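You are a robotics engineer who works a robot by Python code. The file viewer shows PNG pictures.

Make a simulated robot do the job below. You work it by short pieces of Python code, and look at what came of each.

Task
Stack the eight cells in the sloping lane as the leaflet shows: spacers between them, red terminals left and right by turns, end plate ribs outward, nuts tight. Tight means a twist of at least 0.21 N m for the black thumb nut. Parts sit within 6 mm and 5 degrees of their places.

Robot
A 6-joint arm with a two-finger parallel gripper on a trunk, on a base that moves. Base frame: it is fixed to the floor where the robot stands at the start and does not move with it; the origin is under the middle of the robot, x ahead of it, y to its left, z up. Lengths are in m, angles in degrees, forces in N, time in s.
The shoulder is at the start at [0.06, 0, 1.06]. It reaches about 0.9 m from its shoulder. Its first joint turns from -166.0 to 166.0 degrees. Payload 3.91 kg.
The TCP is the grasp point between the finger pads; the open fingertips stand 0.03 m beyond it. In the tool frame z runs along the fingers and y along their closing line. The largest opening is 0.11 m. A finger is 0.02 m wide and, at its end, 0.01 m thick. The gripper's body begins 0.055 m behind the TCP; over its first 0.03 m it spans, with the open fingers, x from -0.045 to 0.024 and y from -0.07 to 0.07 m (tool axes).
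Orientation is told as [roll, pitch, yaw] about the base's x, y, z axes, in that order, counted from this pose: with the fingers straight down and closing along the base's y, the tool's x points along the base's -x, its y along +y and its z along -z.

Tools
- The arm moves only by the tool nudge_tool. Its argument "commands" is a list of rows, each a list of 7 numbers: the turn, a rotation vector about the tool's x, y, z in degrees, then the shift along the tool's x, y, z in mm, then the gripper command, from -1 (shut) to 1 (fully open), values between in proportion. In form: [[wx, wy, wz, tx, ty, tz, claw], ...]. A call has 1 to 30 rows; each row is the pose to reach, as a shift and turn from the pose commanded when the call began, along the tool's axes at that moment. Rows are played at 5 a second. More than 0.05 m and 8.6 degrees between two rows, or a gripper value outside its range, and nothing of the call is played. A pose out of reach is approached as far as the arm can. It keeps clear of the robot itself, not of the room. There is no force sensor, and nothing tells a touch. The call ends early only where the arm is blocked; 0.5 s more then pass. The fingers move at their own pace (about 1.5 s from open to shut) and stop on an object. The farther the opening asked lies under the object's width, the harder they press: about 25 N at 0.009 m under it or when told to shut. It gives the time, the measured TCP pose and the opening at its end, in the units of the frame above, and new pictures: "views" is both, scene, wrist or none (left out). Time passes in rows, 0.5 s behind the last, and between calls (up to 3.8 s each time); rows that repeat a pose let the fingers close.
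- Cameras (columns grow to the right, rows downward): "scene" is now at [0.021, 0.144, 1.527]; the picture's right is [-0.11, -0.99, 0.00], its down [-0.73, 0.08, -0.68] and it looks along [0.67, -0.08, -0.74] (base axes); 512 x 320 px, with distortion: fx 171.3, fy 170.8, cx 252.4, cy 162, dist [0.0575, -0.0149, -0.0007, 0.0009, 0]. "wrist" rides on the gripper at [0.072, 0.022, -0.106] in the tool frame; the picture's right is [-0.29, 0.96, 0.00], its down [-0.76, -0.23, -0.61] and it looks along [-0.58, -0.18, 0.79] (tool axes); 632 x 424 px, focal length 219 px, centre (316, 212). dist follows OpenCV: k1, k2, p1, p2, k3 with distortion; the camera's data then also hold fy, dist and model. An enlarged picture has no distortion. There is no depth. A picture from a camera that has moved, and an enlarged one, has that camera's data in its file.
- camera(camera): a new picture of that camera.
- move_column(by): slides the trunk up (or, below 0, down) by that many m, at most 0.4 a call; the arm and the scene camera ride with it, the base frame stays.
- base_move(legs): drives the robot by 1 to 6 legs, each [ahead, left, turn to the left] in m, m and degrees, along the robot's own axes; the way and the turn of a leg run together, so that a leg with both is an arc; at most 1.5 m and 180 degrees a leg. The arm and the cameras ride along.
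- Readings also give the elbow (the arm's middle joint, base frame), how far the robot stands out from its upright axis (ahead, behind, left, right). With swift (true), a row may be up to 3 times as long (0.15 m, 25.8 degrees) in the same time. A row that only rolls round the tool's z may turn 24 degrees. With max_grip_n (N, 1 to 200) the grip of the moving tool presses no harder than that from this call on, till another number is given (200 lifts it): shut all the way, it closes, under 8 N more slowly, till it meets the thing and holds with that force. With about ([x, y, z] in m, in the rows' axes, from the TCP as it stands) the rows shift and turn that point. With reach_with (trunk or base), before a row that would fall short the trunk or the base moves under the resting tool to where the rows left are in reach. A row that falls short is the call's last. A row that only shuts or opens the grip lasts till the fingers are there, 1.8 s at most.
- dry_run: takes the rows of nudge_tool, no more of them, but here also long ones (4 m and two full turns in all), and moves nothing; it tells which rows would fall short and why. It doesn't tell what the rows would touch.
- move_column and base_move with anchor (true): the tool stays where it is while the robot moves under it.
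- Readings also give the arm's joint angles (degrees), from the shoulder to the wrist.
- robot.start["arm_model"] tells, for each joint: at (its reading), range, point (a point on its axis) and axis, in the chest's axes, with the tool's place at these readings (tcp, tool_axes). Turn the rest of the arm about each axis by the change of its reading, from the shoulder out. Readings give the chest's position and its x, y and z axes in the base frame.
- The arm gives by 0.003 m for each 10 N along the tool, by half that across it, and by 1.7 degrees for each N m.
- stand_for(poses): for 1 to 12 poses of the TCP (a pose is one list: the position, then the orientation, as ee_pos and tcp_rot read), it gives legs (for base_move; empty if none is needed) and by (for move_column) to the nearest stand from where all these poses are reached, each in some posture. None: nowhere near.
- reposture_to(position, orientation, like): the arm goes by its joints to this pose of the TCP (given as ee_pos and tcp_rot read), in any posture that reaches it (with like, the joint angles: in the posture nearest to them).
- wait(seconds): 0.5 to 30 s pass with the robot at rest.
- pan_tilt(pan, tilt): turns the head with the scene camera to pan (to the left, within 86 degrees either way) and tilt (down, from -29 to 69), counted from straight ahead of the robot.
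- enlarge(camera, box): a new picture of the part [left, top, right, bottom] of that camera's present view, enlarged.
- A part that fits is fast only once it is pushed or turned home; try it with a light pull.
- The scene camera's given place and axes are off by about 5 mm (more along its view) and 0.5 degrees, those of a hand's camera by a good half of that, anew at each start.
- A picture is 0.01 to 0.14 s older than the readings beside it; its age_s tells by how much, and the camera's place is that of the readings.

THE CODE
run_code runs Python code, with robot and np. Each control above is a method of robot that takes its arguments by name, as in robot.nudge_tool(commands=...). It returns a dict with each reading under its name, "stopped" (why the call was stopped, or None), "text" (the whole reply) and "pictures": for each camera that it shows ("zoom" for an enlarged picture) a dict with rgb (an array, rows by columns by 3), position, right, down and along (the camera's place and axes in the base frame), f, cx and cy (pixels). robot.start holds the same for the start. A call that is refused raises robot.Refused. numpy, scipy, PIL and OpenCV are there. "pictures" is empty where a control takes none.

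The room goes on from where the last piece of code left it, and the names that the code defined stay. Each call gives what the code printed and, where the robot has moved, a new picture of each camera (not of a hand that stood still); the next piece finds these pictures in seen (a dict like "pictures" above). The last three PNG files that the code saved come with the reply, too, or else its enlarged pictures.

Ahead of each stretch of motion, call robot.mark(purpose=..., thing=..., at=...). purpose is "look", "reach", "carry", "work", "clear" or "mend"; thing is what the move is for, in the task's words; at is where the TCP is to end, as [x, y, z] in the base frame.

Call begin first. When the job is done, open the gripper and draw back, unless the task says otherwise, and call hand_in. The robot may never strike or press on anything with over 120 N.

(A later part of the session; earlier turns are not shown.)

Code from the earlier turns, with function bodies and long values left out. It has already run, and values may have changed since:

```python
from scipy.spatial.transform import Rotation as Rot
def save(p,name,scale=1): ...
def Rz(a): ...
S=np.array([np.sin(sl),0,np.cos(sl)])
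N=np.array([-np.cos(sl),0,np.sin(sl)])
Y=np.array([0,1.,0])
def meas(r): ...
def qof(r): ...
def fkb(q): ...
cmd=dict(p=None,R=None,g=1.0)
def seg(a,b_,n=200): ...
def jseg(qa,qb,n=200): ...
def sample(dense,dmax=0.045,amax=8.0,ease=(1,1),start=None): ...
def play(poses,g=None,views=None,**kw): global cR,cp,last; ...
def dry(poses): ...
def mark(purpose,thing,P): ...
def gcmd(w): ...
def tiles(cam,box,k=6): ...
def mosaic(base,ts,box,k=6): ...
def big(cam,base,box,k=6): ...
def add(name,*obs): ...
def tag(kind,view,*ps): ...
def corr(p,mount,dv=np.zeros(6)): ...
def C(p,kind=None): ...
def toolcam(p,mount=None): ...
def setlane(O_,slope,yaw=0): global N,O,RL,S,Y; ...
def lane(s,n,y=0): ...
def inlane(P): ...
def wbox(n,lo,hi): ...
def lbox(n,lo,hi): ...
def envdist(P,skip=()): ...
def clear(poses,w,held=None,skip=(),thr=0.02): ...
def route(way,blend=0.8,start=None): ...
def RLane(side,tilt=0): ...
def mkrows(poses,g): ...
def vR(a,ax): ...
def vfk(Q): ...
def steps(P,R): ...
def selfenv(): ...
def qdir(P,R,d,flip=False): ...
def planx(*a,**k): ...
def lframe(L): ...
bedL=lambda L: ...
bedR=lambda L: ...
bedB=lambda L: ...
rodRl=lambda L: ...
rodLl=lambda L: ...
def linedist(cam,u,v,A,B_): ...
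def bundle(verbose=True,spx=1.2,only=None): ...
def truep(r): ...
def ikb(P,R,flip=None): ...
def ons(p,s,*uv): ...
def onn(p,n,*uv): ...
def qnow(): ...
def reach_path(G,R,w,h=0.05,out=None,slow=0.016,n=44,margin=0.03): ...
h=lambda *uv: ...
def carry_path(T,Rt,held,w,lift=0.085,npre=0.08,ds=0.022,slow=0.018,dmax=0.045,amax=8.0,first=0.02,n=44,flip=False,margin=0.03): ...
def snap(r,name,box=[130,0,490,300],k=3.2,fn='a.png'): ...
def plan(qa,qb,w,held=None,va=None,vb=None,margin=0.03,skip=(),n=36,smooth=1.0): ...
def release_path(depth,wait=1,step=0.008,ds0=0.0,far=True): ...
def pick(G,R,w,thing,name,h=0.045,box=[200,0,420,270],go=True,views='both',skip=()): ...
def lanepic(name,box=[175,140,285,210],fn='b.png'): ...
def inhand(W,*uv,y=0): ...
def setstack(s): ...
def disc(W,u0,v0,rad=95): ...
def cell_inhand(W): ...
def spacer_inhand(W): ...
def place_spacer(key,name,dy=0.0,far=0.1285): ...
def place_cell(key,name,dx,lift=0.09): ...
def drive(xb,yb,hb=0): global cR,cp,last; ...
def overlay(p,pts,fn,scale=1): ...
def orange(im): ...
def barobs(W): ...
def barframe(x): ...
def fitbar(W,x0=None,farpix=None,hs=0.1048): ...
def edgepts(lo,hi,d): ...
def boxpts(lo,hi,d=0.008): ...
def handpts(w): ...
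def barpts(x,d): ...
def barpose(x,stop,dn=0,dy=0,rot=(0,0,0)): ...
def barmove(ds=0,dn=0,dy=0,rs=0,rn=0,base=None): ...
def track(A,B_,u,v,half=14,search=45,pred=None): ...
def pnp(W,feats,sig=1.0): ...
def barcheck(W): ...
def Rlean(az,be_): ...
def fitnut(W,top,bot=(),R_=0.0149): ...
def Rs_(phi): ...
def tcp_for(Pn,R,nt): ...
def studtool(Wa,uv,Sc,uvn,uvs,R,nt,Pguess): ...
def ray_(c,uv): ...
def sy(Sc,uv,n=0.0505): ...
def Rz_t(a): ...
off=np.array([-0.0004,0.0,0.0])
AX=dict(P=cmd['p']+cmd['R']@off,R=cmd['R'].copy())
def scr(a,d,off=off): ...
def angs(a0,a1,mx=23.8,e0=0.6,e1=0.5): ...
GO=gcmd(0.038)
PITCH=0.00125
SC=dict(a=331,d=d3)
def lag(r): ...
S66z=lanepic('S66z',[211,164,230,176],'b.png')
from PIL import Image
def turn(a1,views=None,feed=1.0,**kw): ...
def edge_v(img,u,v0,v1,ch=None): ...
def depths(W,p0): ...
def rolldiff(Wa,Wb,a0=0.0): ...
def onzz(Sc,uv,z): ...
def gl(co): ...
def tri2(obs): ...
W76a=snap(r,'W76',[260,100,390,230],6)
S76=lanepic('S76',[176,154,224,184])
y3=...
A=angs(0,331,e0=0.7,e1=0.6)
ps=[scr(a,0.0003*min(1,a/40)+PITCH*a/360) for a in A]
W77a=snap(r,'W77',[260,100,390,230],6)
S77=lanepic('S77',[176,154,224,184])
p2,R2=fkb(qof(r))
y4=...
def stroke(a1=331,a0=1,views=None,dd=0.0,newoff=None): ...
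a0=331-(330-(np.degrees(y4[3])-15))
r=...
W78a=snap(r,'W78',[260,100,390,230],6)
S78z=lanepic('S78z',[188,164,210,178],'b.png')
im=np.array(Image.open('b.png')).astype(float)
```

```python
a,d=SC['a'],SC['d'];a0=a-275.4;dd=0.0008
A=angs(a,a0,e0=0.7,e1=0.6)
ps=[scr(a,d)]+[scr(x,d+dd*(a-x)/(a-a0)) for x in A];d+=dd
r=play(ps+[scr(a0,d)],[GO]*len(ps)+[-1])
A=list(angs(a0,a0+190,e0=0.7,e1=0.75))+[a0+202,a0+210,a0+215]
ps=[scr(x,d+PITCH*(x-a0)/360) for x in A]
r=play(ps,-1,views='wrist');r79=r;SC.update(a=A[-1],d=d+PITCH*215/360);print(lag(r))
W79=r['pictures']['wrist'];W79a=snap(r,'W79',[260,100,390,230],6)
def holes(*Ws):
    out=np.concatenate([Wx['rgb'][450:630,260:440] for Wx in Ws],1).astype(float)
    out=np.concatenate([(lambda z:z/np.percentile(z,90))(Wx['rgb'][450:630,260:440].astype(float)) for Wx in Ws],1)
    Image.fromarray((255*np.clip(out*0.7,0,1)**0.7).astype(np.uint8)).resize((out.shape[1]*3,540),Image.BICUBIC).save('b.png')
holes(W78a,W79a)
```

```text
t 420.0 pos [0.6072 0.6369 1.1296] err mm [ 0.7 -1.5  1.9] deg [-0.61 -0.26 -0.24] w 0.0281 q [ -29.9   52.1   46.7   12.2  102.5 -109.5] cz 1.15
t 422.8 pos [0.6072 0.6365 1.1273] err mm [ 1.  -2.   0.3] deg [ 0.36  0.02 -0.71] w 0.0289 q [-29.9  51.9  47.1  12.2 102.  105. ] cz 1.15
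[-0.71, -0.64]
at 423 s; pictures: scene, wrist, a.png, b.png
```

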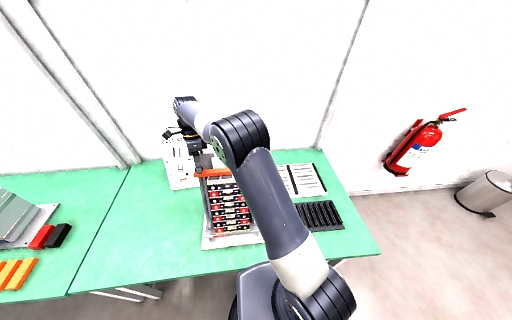

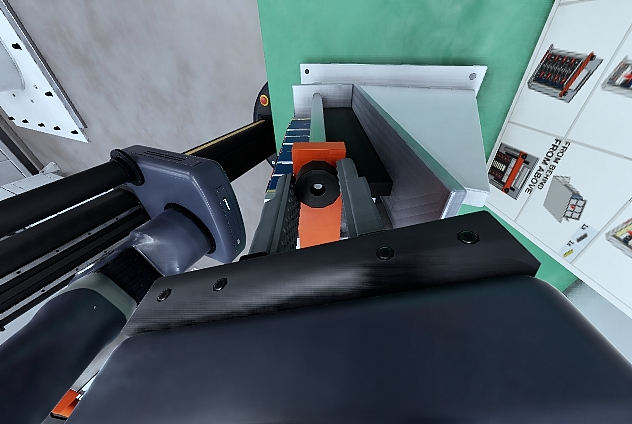

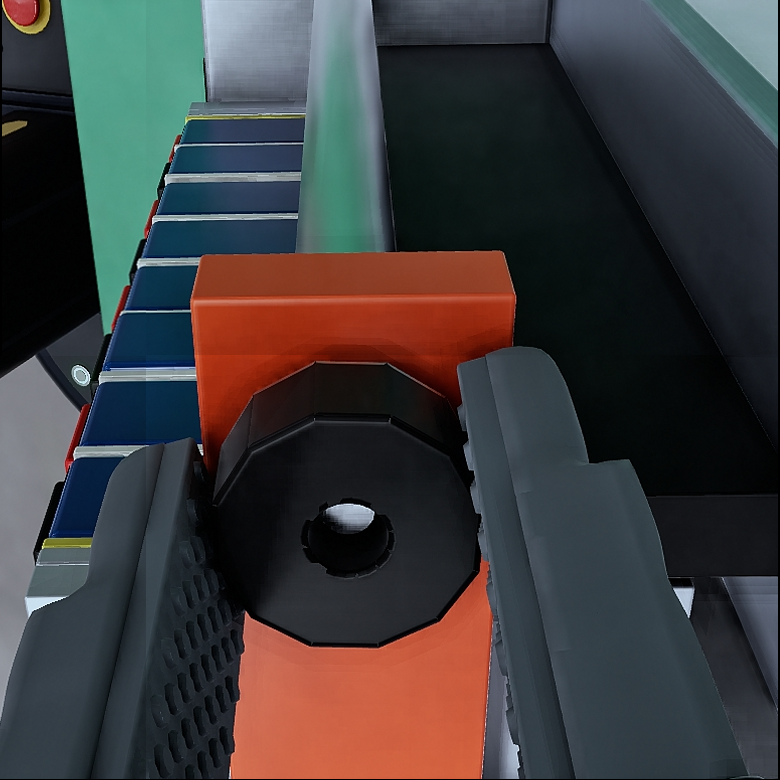

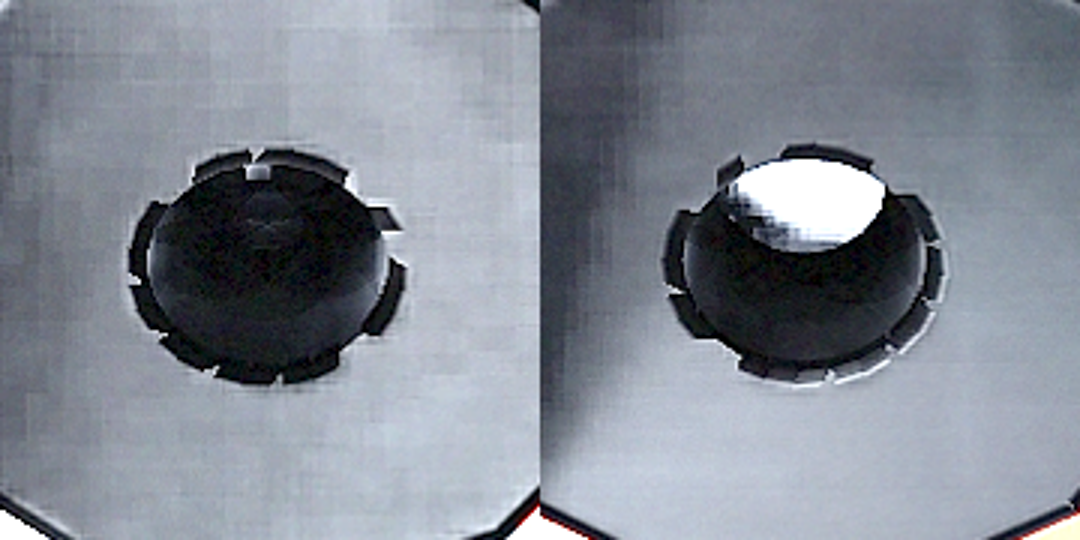

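```python
y6=fitnut(W79a,[(0,315,417),(1,391,418),(4,479,570),(5,442,620),(6,380,647),(7,311,645),(10,214,507),(11,251,446)],[(0,315,362),(1,386,363),(-1,254,395)])
W79r=robot.camera(camera='wrist')['pictures']['wrist']
mark('clear','thumb nut',scr(SC['a'],SC['d']-0.05)[0])
r=play([scr(SC['a'],SC['d'])],gcmd(0.046),views='wrist');r80=r;print(lag(r))
rolldiff(W79,W79r);rolldiff(W79r,r['pictures']['wrist'])
W80a=snap(r,'W80',[260,100,390,230],6)
```

```text
nut top mm [ 0.41  0.36 15.7 ] phase 2.8 tilt [0.7 0.2] res 3.3
t 423.3 pos [0.6069 0.6395 1.1258] err mm [ 0.7  1.  -1.2] deg [ 0.29  0.35 -0.2 ] w 0.0459 q [-30.   52.   47.1  12.4 101.9 105.4] cz 1.15
[-0.2, -0.33]
n 279 rot deg [ 0.    -0.001  0.   ] shift mm [0.01 0.   0.  ] med 0.01
n 234 rot deg [0.037 0.188 0.49 ] shift mm [1.32 0.93 0.55] med 0.149
at 423 s; pictures: scene, wrist, a.png
```

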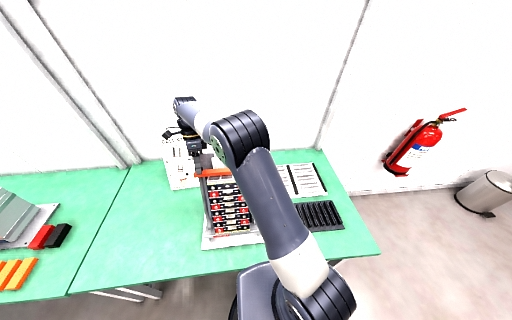

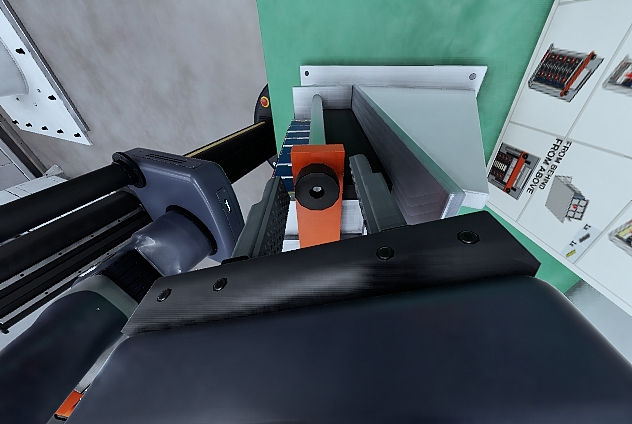

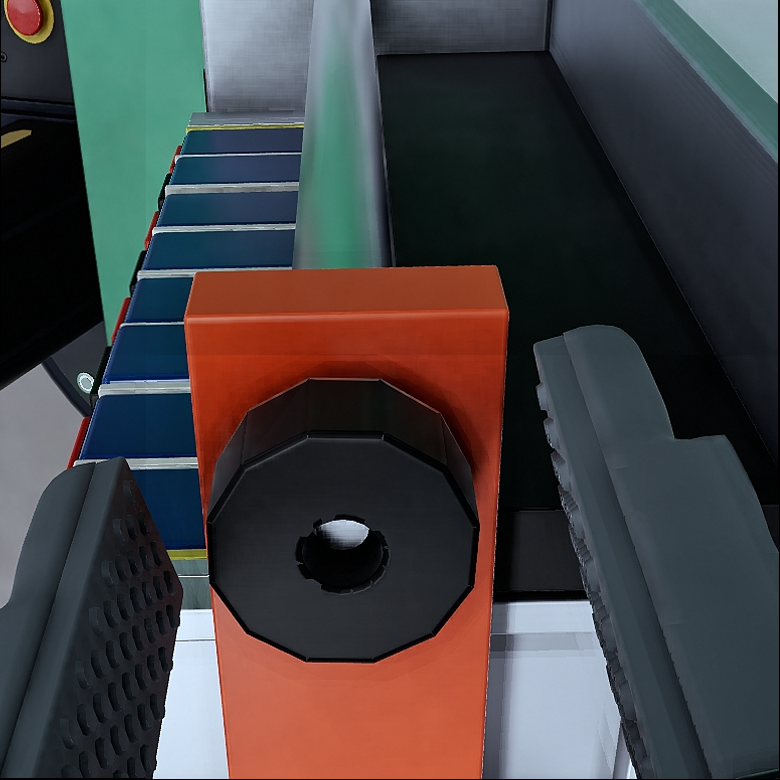

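```python
y7=fitnut(W80a,[(0,309,432),(1,386,432),(2,447,466),(3,479,524),(4,476,587),(5,437,637),(6,375,663),(7,305,662),(8,245,635),(9,209,585),(10,207,523),(11,245,463)],[(0,308,378),(1,381,379),(-1,246,411)])
dl=np.array([y7[0],y7[1]-0.0003,0]);AX['P']=AX['P']+cmd['R']@dl;print(dl*1000)
a=SC['a']-(15-np.degrees(y7[3]));d=SC['d']
mark('work','thumb nut',scr(a+10,d)[0])
r=play([scr(a,d),scr(a,d),scr(a,d)],[GO,-1,-1],views='wrist');WA=r['pictures']['wrist'];lA=lag(r);print(lA)
WAa=snap(r,'W81',[260,100,390,230],6,fn='c.png')
r=play([scr(a+x,d) for x in (3,6,8.5,10)],-1,views='wrist');WB=r['pictures']['wrist'];print(lag(r));SC['a']=a+10
print('cmd 10');rolldiff(WA,WB,10);print('cmd',10-(15-np.degrees(y7[3])));rolldiff(r80['pictures']['wrist'],WB,-2.5)
WBa=snap(r,'W82',[260,100,390,230],6)
```

```text
nut top mm [-0.19 -0.49 13.77] phase 2.9 tilt [ 1.47 -0.67] res 2.3
[-0.1905 -0.7928  0.    ]
t 424.2 pos [0.606  0.638  1.1283] err mm [ 0.5 -0.1  1. ] deg [ 0.27 -0.02 -0.2 ] w 0.0281 q [-30.   51.7  47.3  12.3 101.9  93.4] cz 1.15
[-0.2, -0.19]
t 425.3 pos [0.6063 0.6388 1.1288] err mm [0.8 0.8 1.5] deg [ 0.4   0.03 -0.83] w 0.0288 q [-30.   51.9  47.1  12.2 102.1 102.7] cz 1.15
[-0.83, -0.87]
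cmd 10
n 135 rot deg [ 0.423 -0.206  9.369] shift mm [ 0.4   3.06 -1.27] med 0.369
cmd -2.1429253436894165
n 215 rot deg [ 0.06  -0.1   -2.827] shift mm [-1.37 -1.24 -0.25] med 0.18
at 425 s; pictures: scene, wrist, c.png, a.png
```

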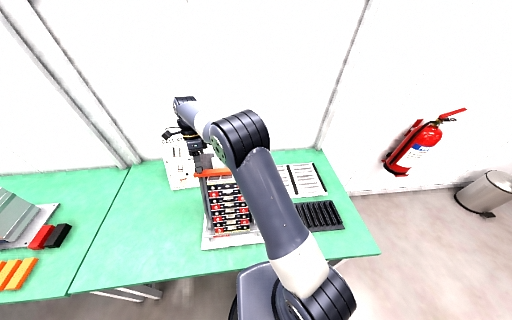

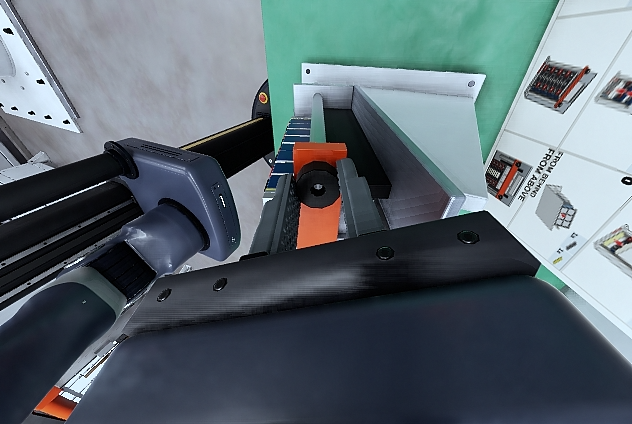

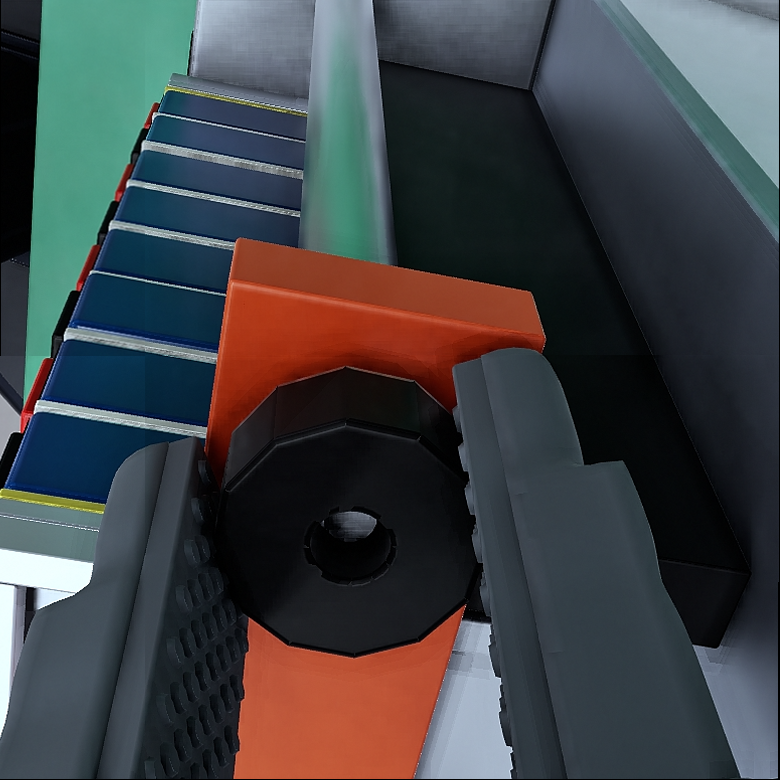

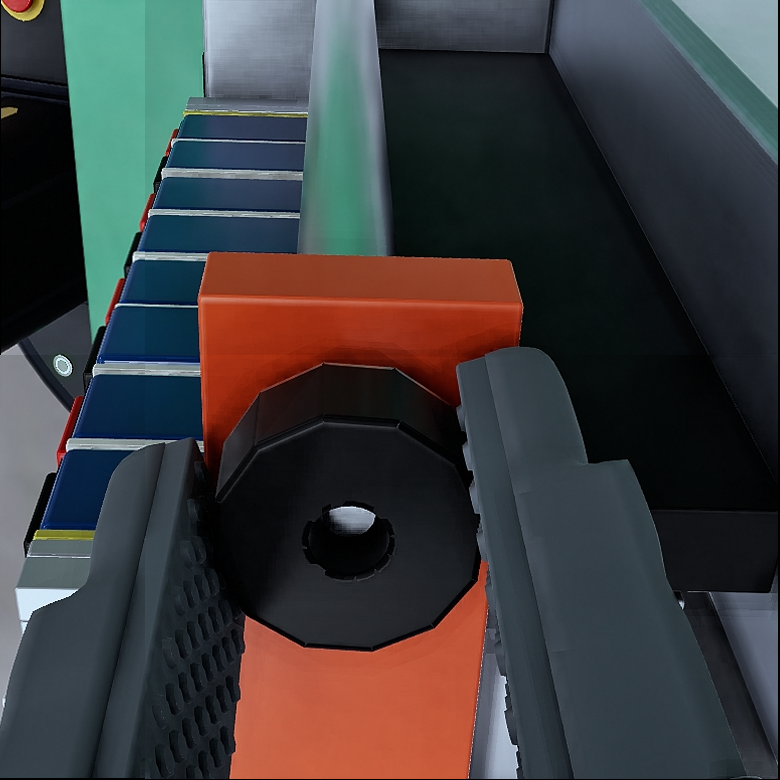

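```python
yb=fitnut(WBa,[(0,323,418),(1,399,421),(5,436,627),(6,375,651),(7,305,648),(10,217,503),(11,256,446)],[(0,323,363),(1,394,367),(-1,260,393)])
lbox('nutL',[0.286,0.035,0.089],[0.306,0.066,0.121])
a,d=SC['a'],SC['d']
Pa,Ra_=scr(a,d-0.04)
Pe=lane(0.385,0.17,0.17);Re=Rot.from_rotvec(-Y*np.radians(14)).as_matrix()@Ra_
dense=route([('L',Pa,Ra_,0.6),('J',Pe,Re)])
ps=[scr(a,d)]+sample(dense,dmax=0.03)
g=[gcmd(0.046)]*3+list(np.linspace(gcmd(0.046),1,len(ps)-2)[1:])
print(len(ps),dry(ps),clear(ps,0.046,None,thr=0.03,skip=('rodL','studL')))
for (p,R),gg in zip(ps,g): print((inlane(p)*1000).round(0),ikb(p,R).round(0),round((gg+1)*55))
```

```text
nut top mm [ 0.43  0.45 15.03] phase 5.7 tilt [ 0.64 -0.  ] res 1.5
8 every row is in reach {'fing:back': (np.float64(25.2), 0), 'fing:guideL': (np.float64(27.3), 0), 'fing:stack': (np.float64(22.9), 0), 'fing:termL': (np.float64(24.9), 0), 'fing:bar': (np.float64(3.7), 0), 'fing:nutL': (np.float64(2.5), 0)}
[320.  50. 105.] [-30.  52.  47.  12. 101. 104.] 46
[336.  50. 105.] [-30.  52.  44.  12. 104. 104.] 46
[360.  60. 113.] [-31.  51.  40.  12. 107. 106.] 46
[369.  82. 128.] [-33.  48.  43.  11. 106. 108.] 59
[374. 106. 142.] [-36.  45.  45.  10. 104. 111.] 72
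[379. 132. 155.] [-39.  41.  48.   9. 102. 113.] 84
[383. 158. 166.] [-42.  38.  51.   7.  99. 116.] 97
[385. 170. 170.] [-44.  36.  52.   7.  98. 117.] 110
at 425 s; pictures: scene, wrist
```

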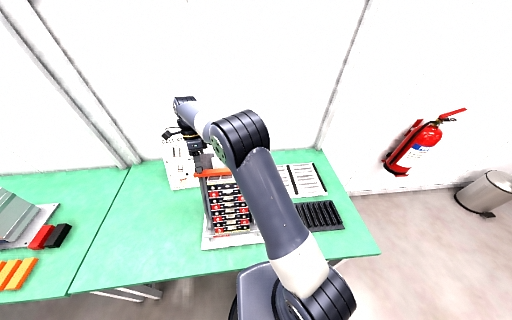

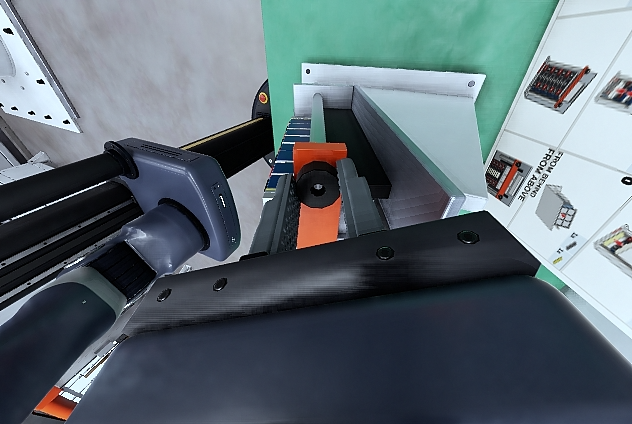

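```python
Pa,Ra_=scr(a,d-0.045)
Pe=lane(0.395,0.17,-0.11);Re=Rz(-15)@Rot.from_rotvec(-Y*np.radians(14)).as_matrix()@Ra_
dense=route([('L',Pa,Ra_,0.5),('J',Pe,Re)])
ps=[scr(a,d)]+sample(dense,dmax=0.033)
g=[gcmd(0.046)]*4+list(np.linspace(gcmd(0.046),1,len(ps)-3)[1:])
print(len(ps),dry(ps),clear(ps,0.046,None,thr=0.03,skip=('rodL','studL')))
for (p,R),gg in zip(ps,g): print((inlane(p)*1000).round(0),ikb(p,R).round(0),round((gg+1)*55))
cmk=dict(cmd);cmd['p'],cmd['R']=ps[3];wide=clear(ps[4:],0.11,None,thr=0.04);cmd.update(cmk);print(wide)
assert all(v[0]>12 for v in wide.values())
mark('clear','thumb nut',Pe)
r=play(ps,g,views='both');rF=r
SF=lanepic('SF',[180,150,280,255],'b.png')
SF2=big('scene',r['pictures']['scene'],[185,152,270,250],8);save(SF2,'a.png')
```

```text
12 every row is in reach {'fing:back': (np.float64(25.2), 0), 'fing:guideL': (np.float64(27.3), 0), 'fing:stack': (np.float64(22.9), 0), 'fing:termL': (np.float64(24.9), 0), 'fing:bar': (np.float64(3.7), 0), 'fing:nutL': (np.float64(2.5), 0)}
[320.  50. 105.] [-30.  52.  47.  12. 101. 104.] 46
[336.  50. 105.] [-30.  52.  44.  12. 104. 104.] 46
[364.  51.  99.] [-29.  52.  40.  12. 109. 104.] 46
[380.  59.  75.] [-27.  48.  43.  11. 108. 104.] 46
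[390.  69.  49.] [-25.  44.  48.  10. 106. 103.] 54
[398.  81.  23.] [-23.  39.  53.   9. 104. 103.] 62
[403.  94.  -3.] [-21.  35.  58.   9. 102. 102.] 70
[406. 109. -29.] [-18.  30.  64.   8. 100. 101.] 78
[406. 126. -54.] [-16.  25.  69.   7.  98. 101.] 86
[404. 143. -77.] [-14.  21.  74.   6.  96. 100.] 94
[ 398.  161. -100.] [-12.  16.  79.   5.  94. 100.] 102
[ 395.  170. -110.] [-11.  14.  81.   4.  93.  99.] 110
{'fing:back': (np.float64(23.9), 0), 'fing:bed': (np.float64(37.9), 0)}
t 428.8 pos [0.5272 0.423  1.2462] err mm [ 2.1 -0.4  1. ] deg [ 0.4  -0.21  0.03] w 0.11 q [-10.8  14.7  80.4   4.3  94.2  99. ] cz 1.15
at 429 s; pictures: scene, wrist, b.png, a.png
```

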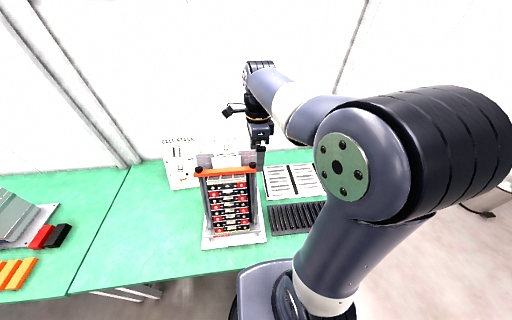

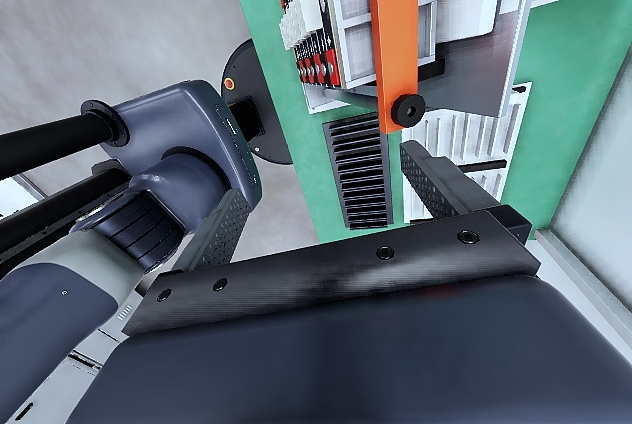

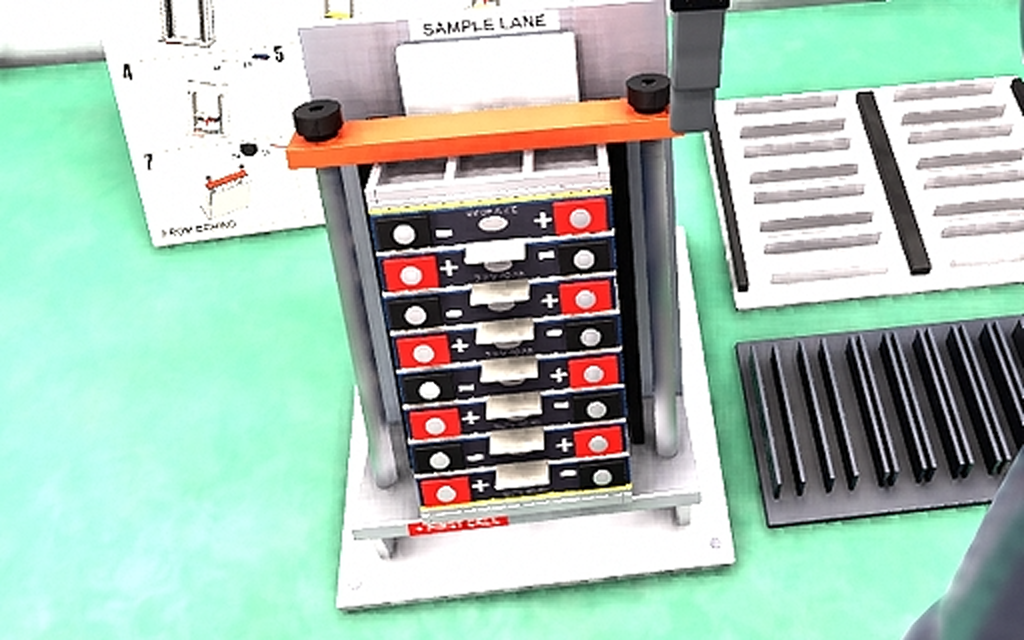

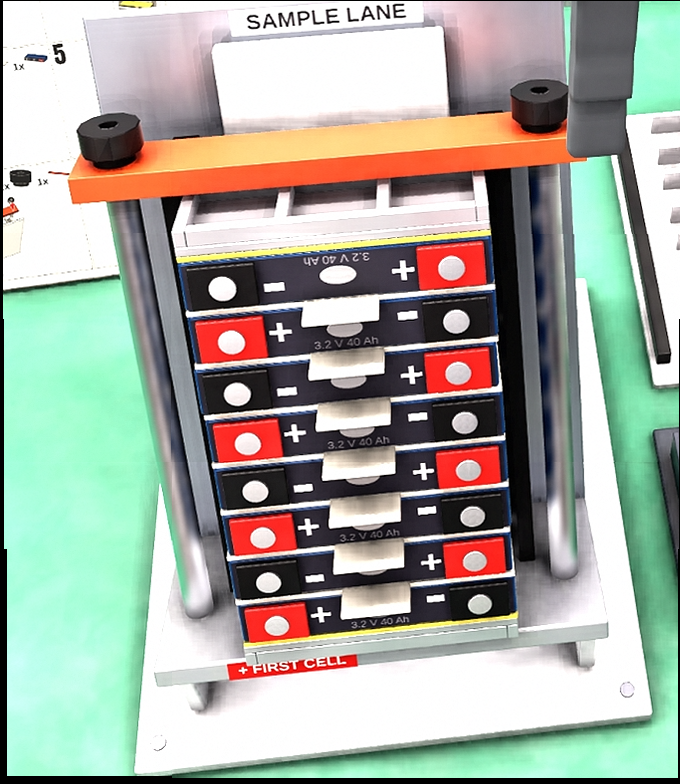

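```python
def sy2(Sc,uv,n):
    o_,d_=ray_(C(Sc),np.array(uv,float));t=(n-inlane(o_)[1])/(d_@N);return (inlane(o_+t*d_)*1000).round(1)
print('nuts',sy(SF,(317,108)),sy(SF,(649,81)),'bar',sy(SF,(287,148),0.068))
L_=[(446,493),(440,460),(435,426),(430,390),(423,353),(415,315),(411,274),(402,234)]
R_=[(603,477),(598,444),(597,409),(594,374),(590,337),(585,299),(584,259),(580,218)]
for u,v in zip(L_,R_):
    p_,q_=sy(SF,u,0.101),sy(SF,v,0.101);print('s',((p_[0]+q_[0])/2).round(1),'y centre',((p_[2]+q_[2])/2).round(1),'tilt',np.degrees(np.arctan2(p_[0]-q_[0],p_[2]-q_[2])).round(1))
print(clear([(cmd['p'],cmd['R'])],0.11,None,thr=0.09))
```

```text
nuts [305.83  50.5  105.13] [ 305.64   50.5  -104.43] bar [288.3   68.   123.05]
s 30.0 y centre -0.0 tilt 0.6
s 59.7 y centre 1.0 tilt 0.4
s 89.5 y centre 0.2 tilt -0.0
s 119.3 y centre -0.0 tilt 0.3
s 149.4 y centre 0.6 tilt 0.3
s 179.3 y centre 1.8 tilt 0.2
s 209.7 y centre 0.3 tilt 0.5
s 239.4 y centre 1.2 tilt 0.1
{'fing:nutR': (np.float64(83.0), 0), 'arm:head': (np.float64(61.8), 0)}
at 429 s; pictures: none, as the robot has not moved
```

```python
ZL=lanepic('ZL',[186,162,208,176],'b.png');ZR=lanepic('ZR',[242,159,264,173],'c.png')
for f_ in ('b.png','c.png'):
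    im=np.array(Image.open(f_)).astype(float);Image.fromarray((255*(im/255)**0.6).astype(np.uint8)).save(f_)
```

```text
at 429 s; pictures: b.png, c.png
```

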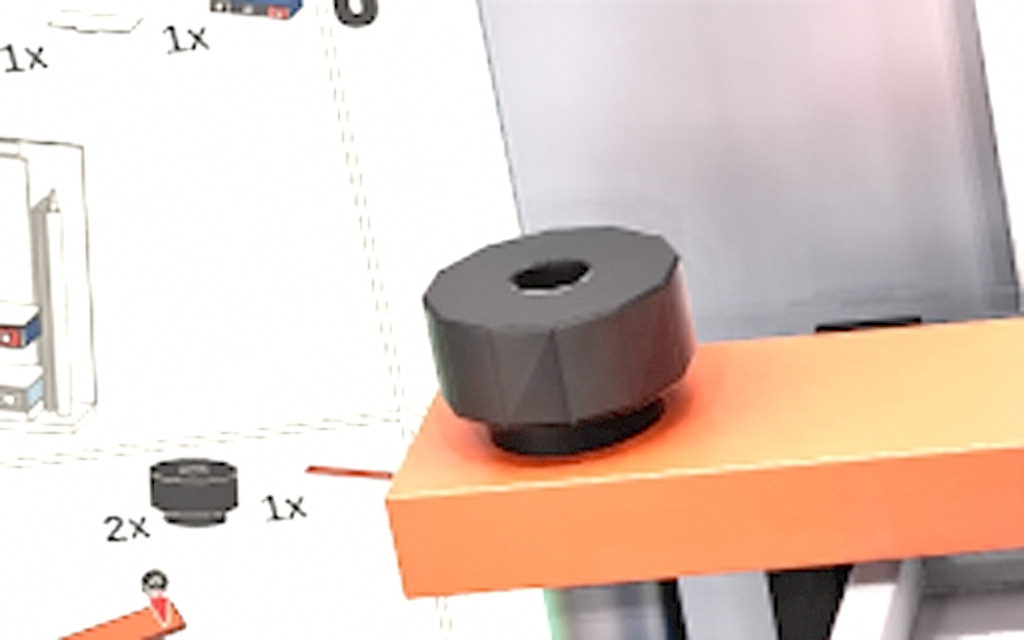

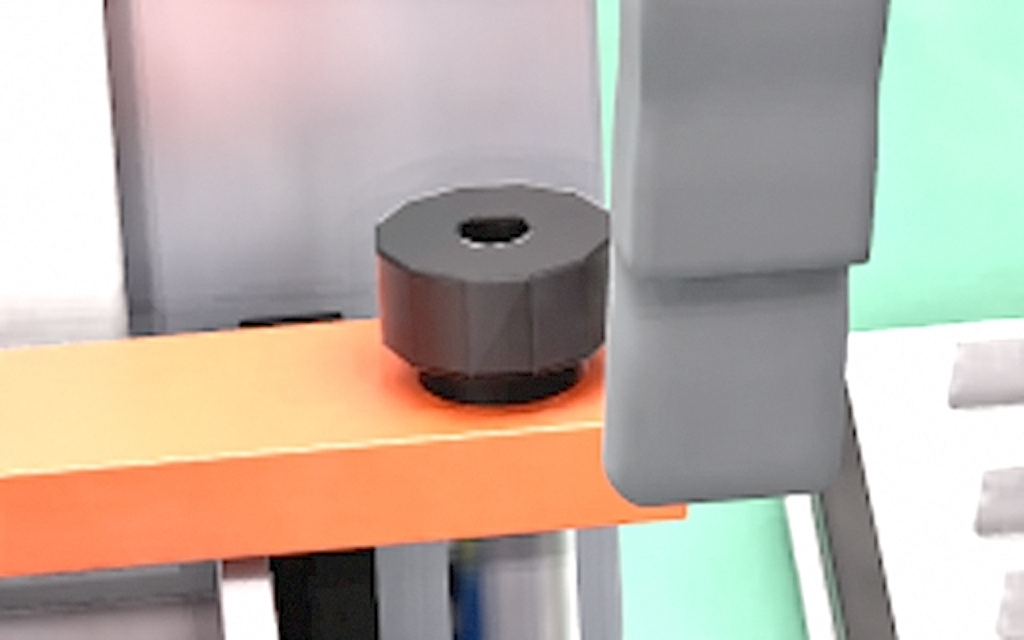

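Request:
hand_in()

```text
Handed in.
```

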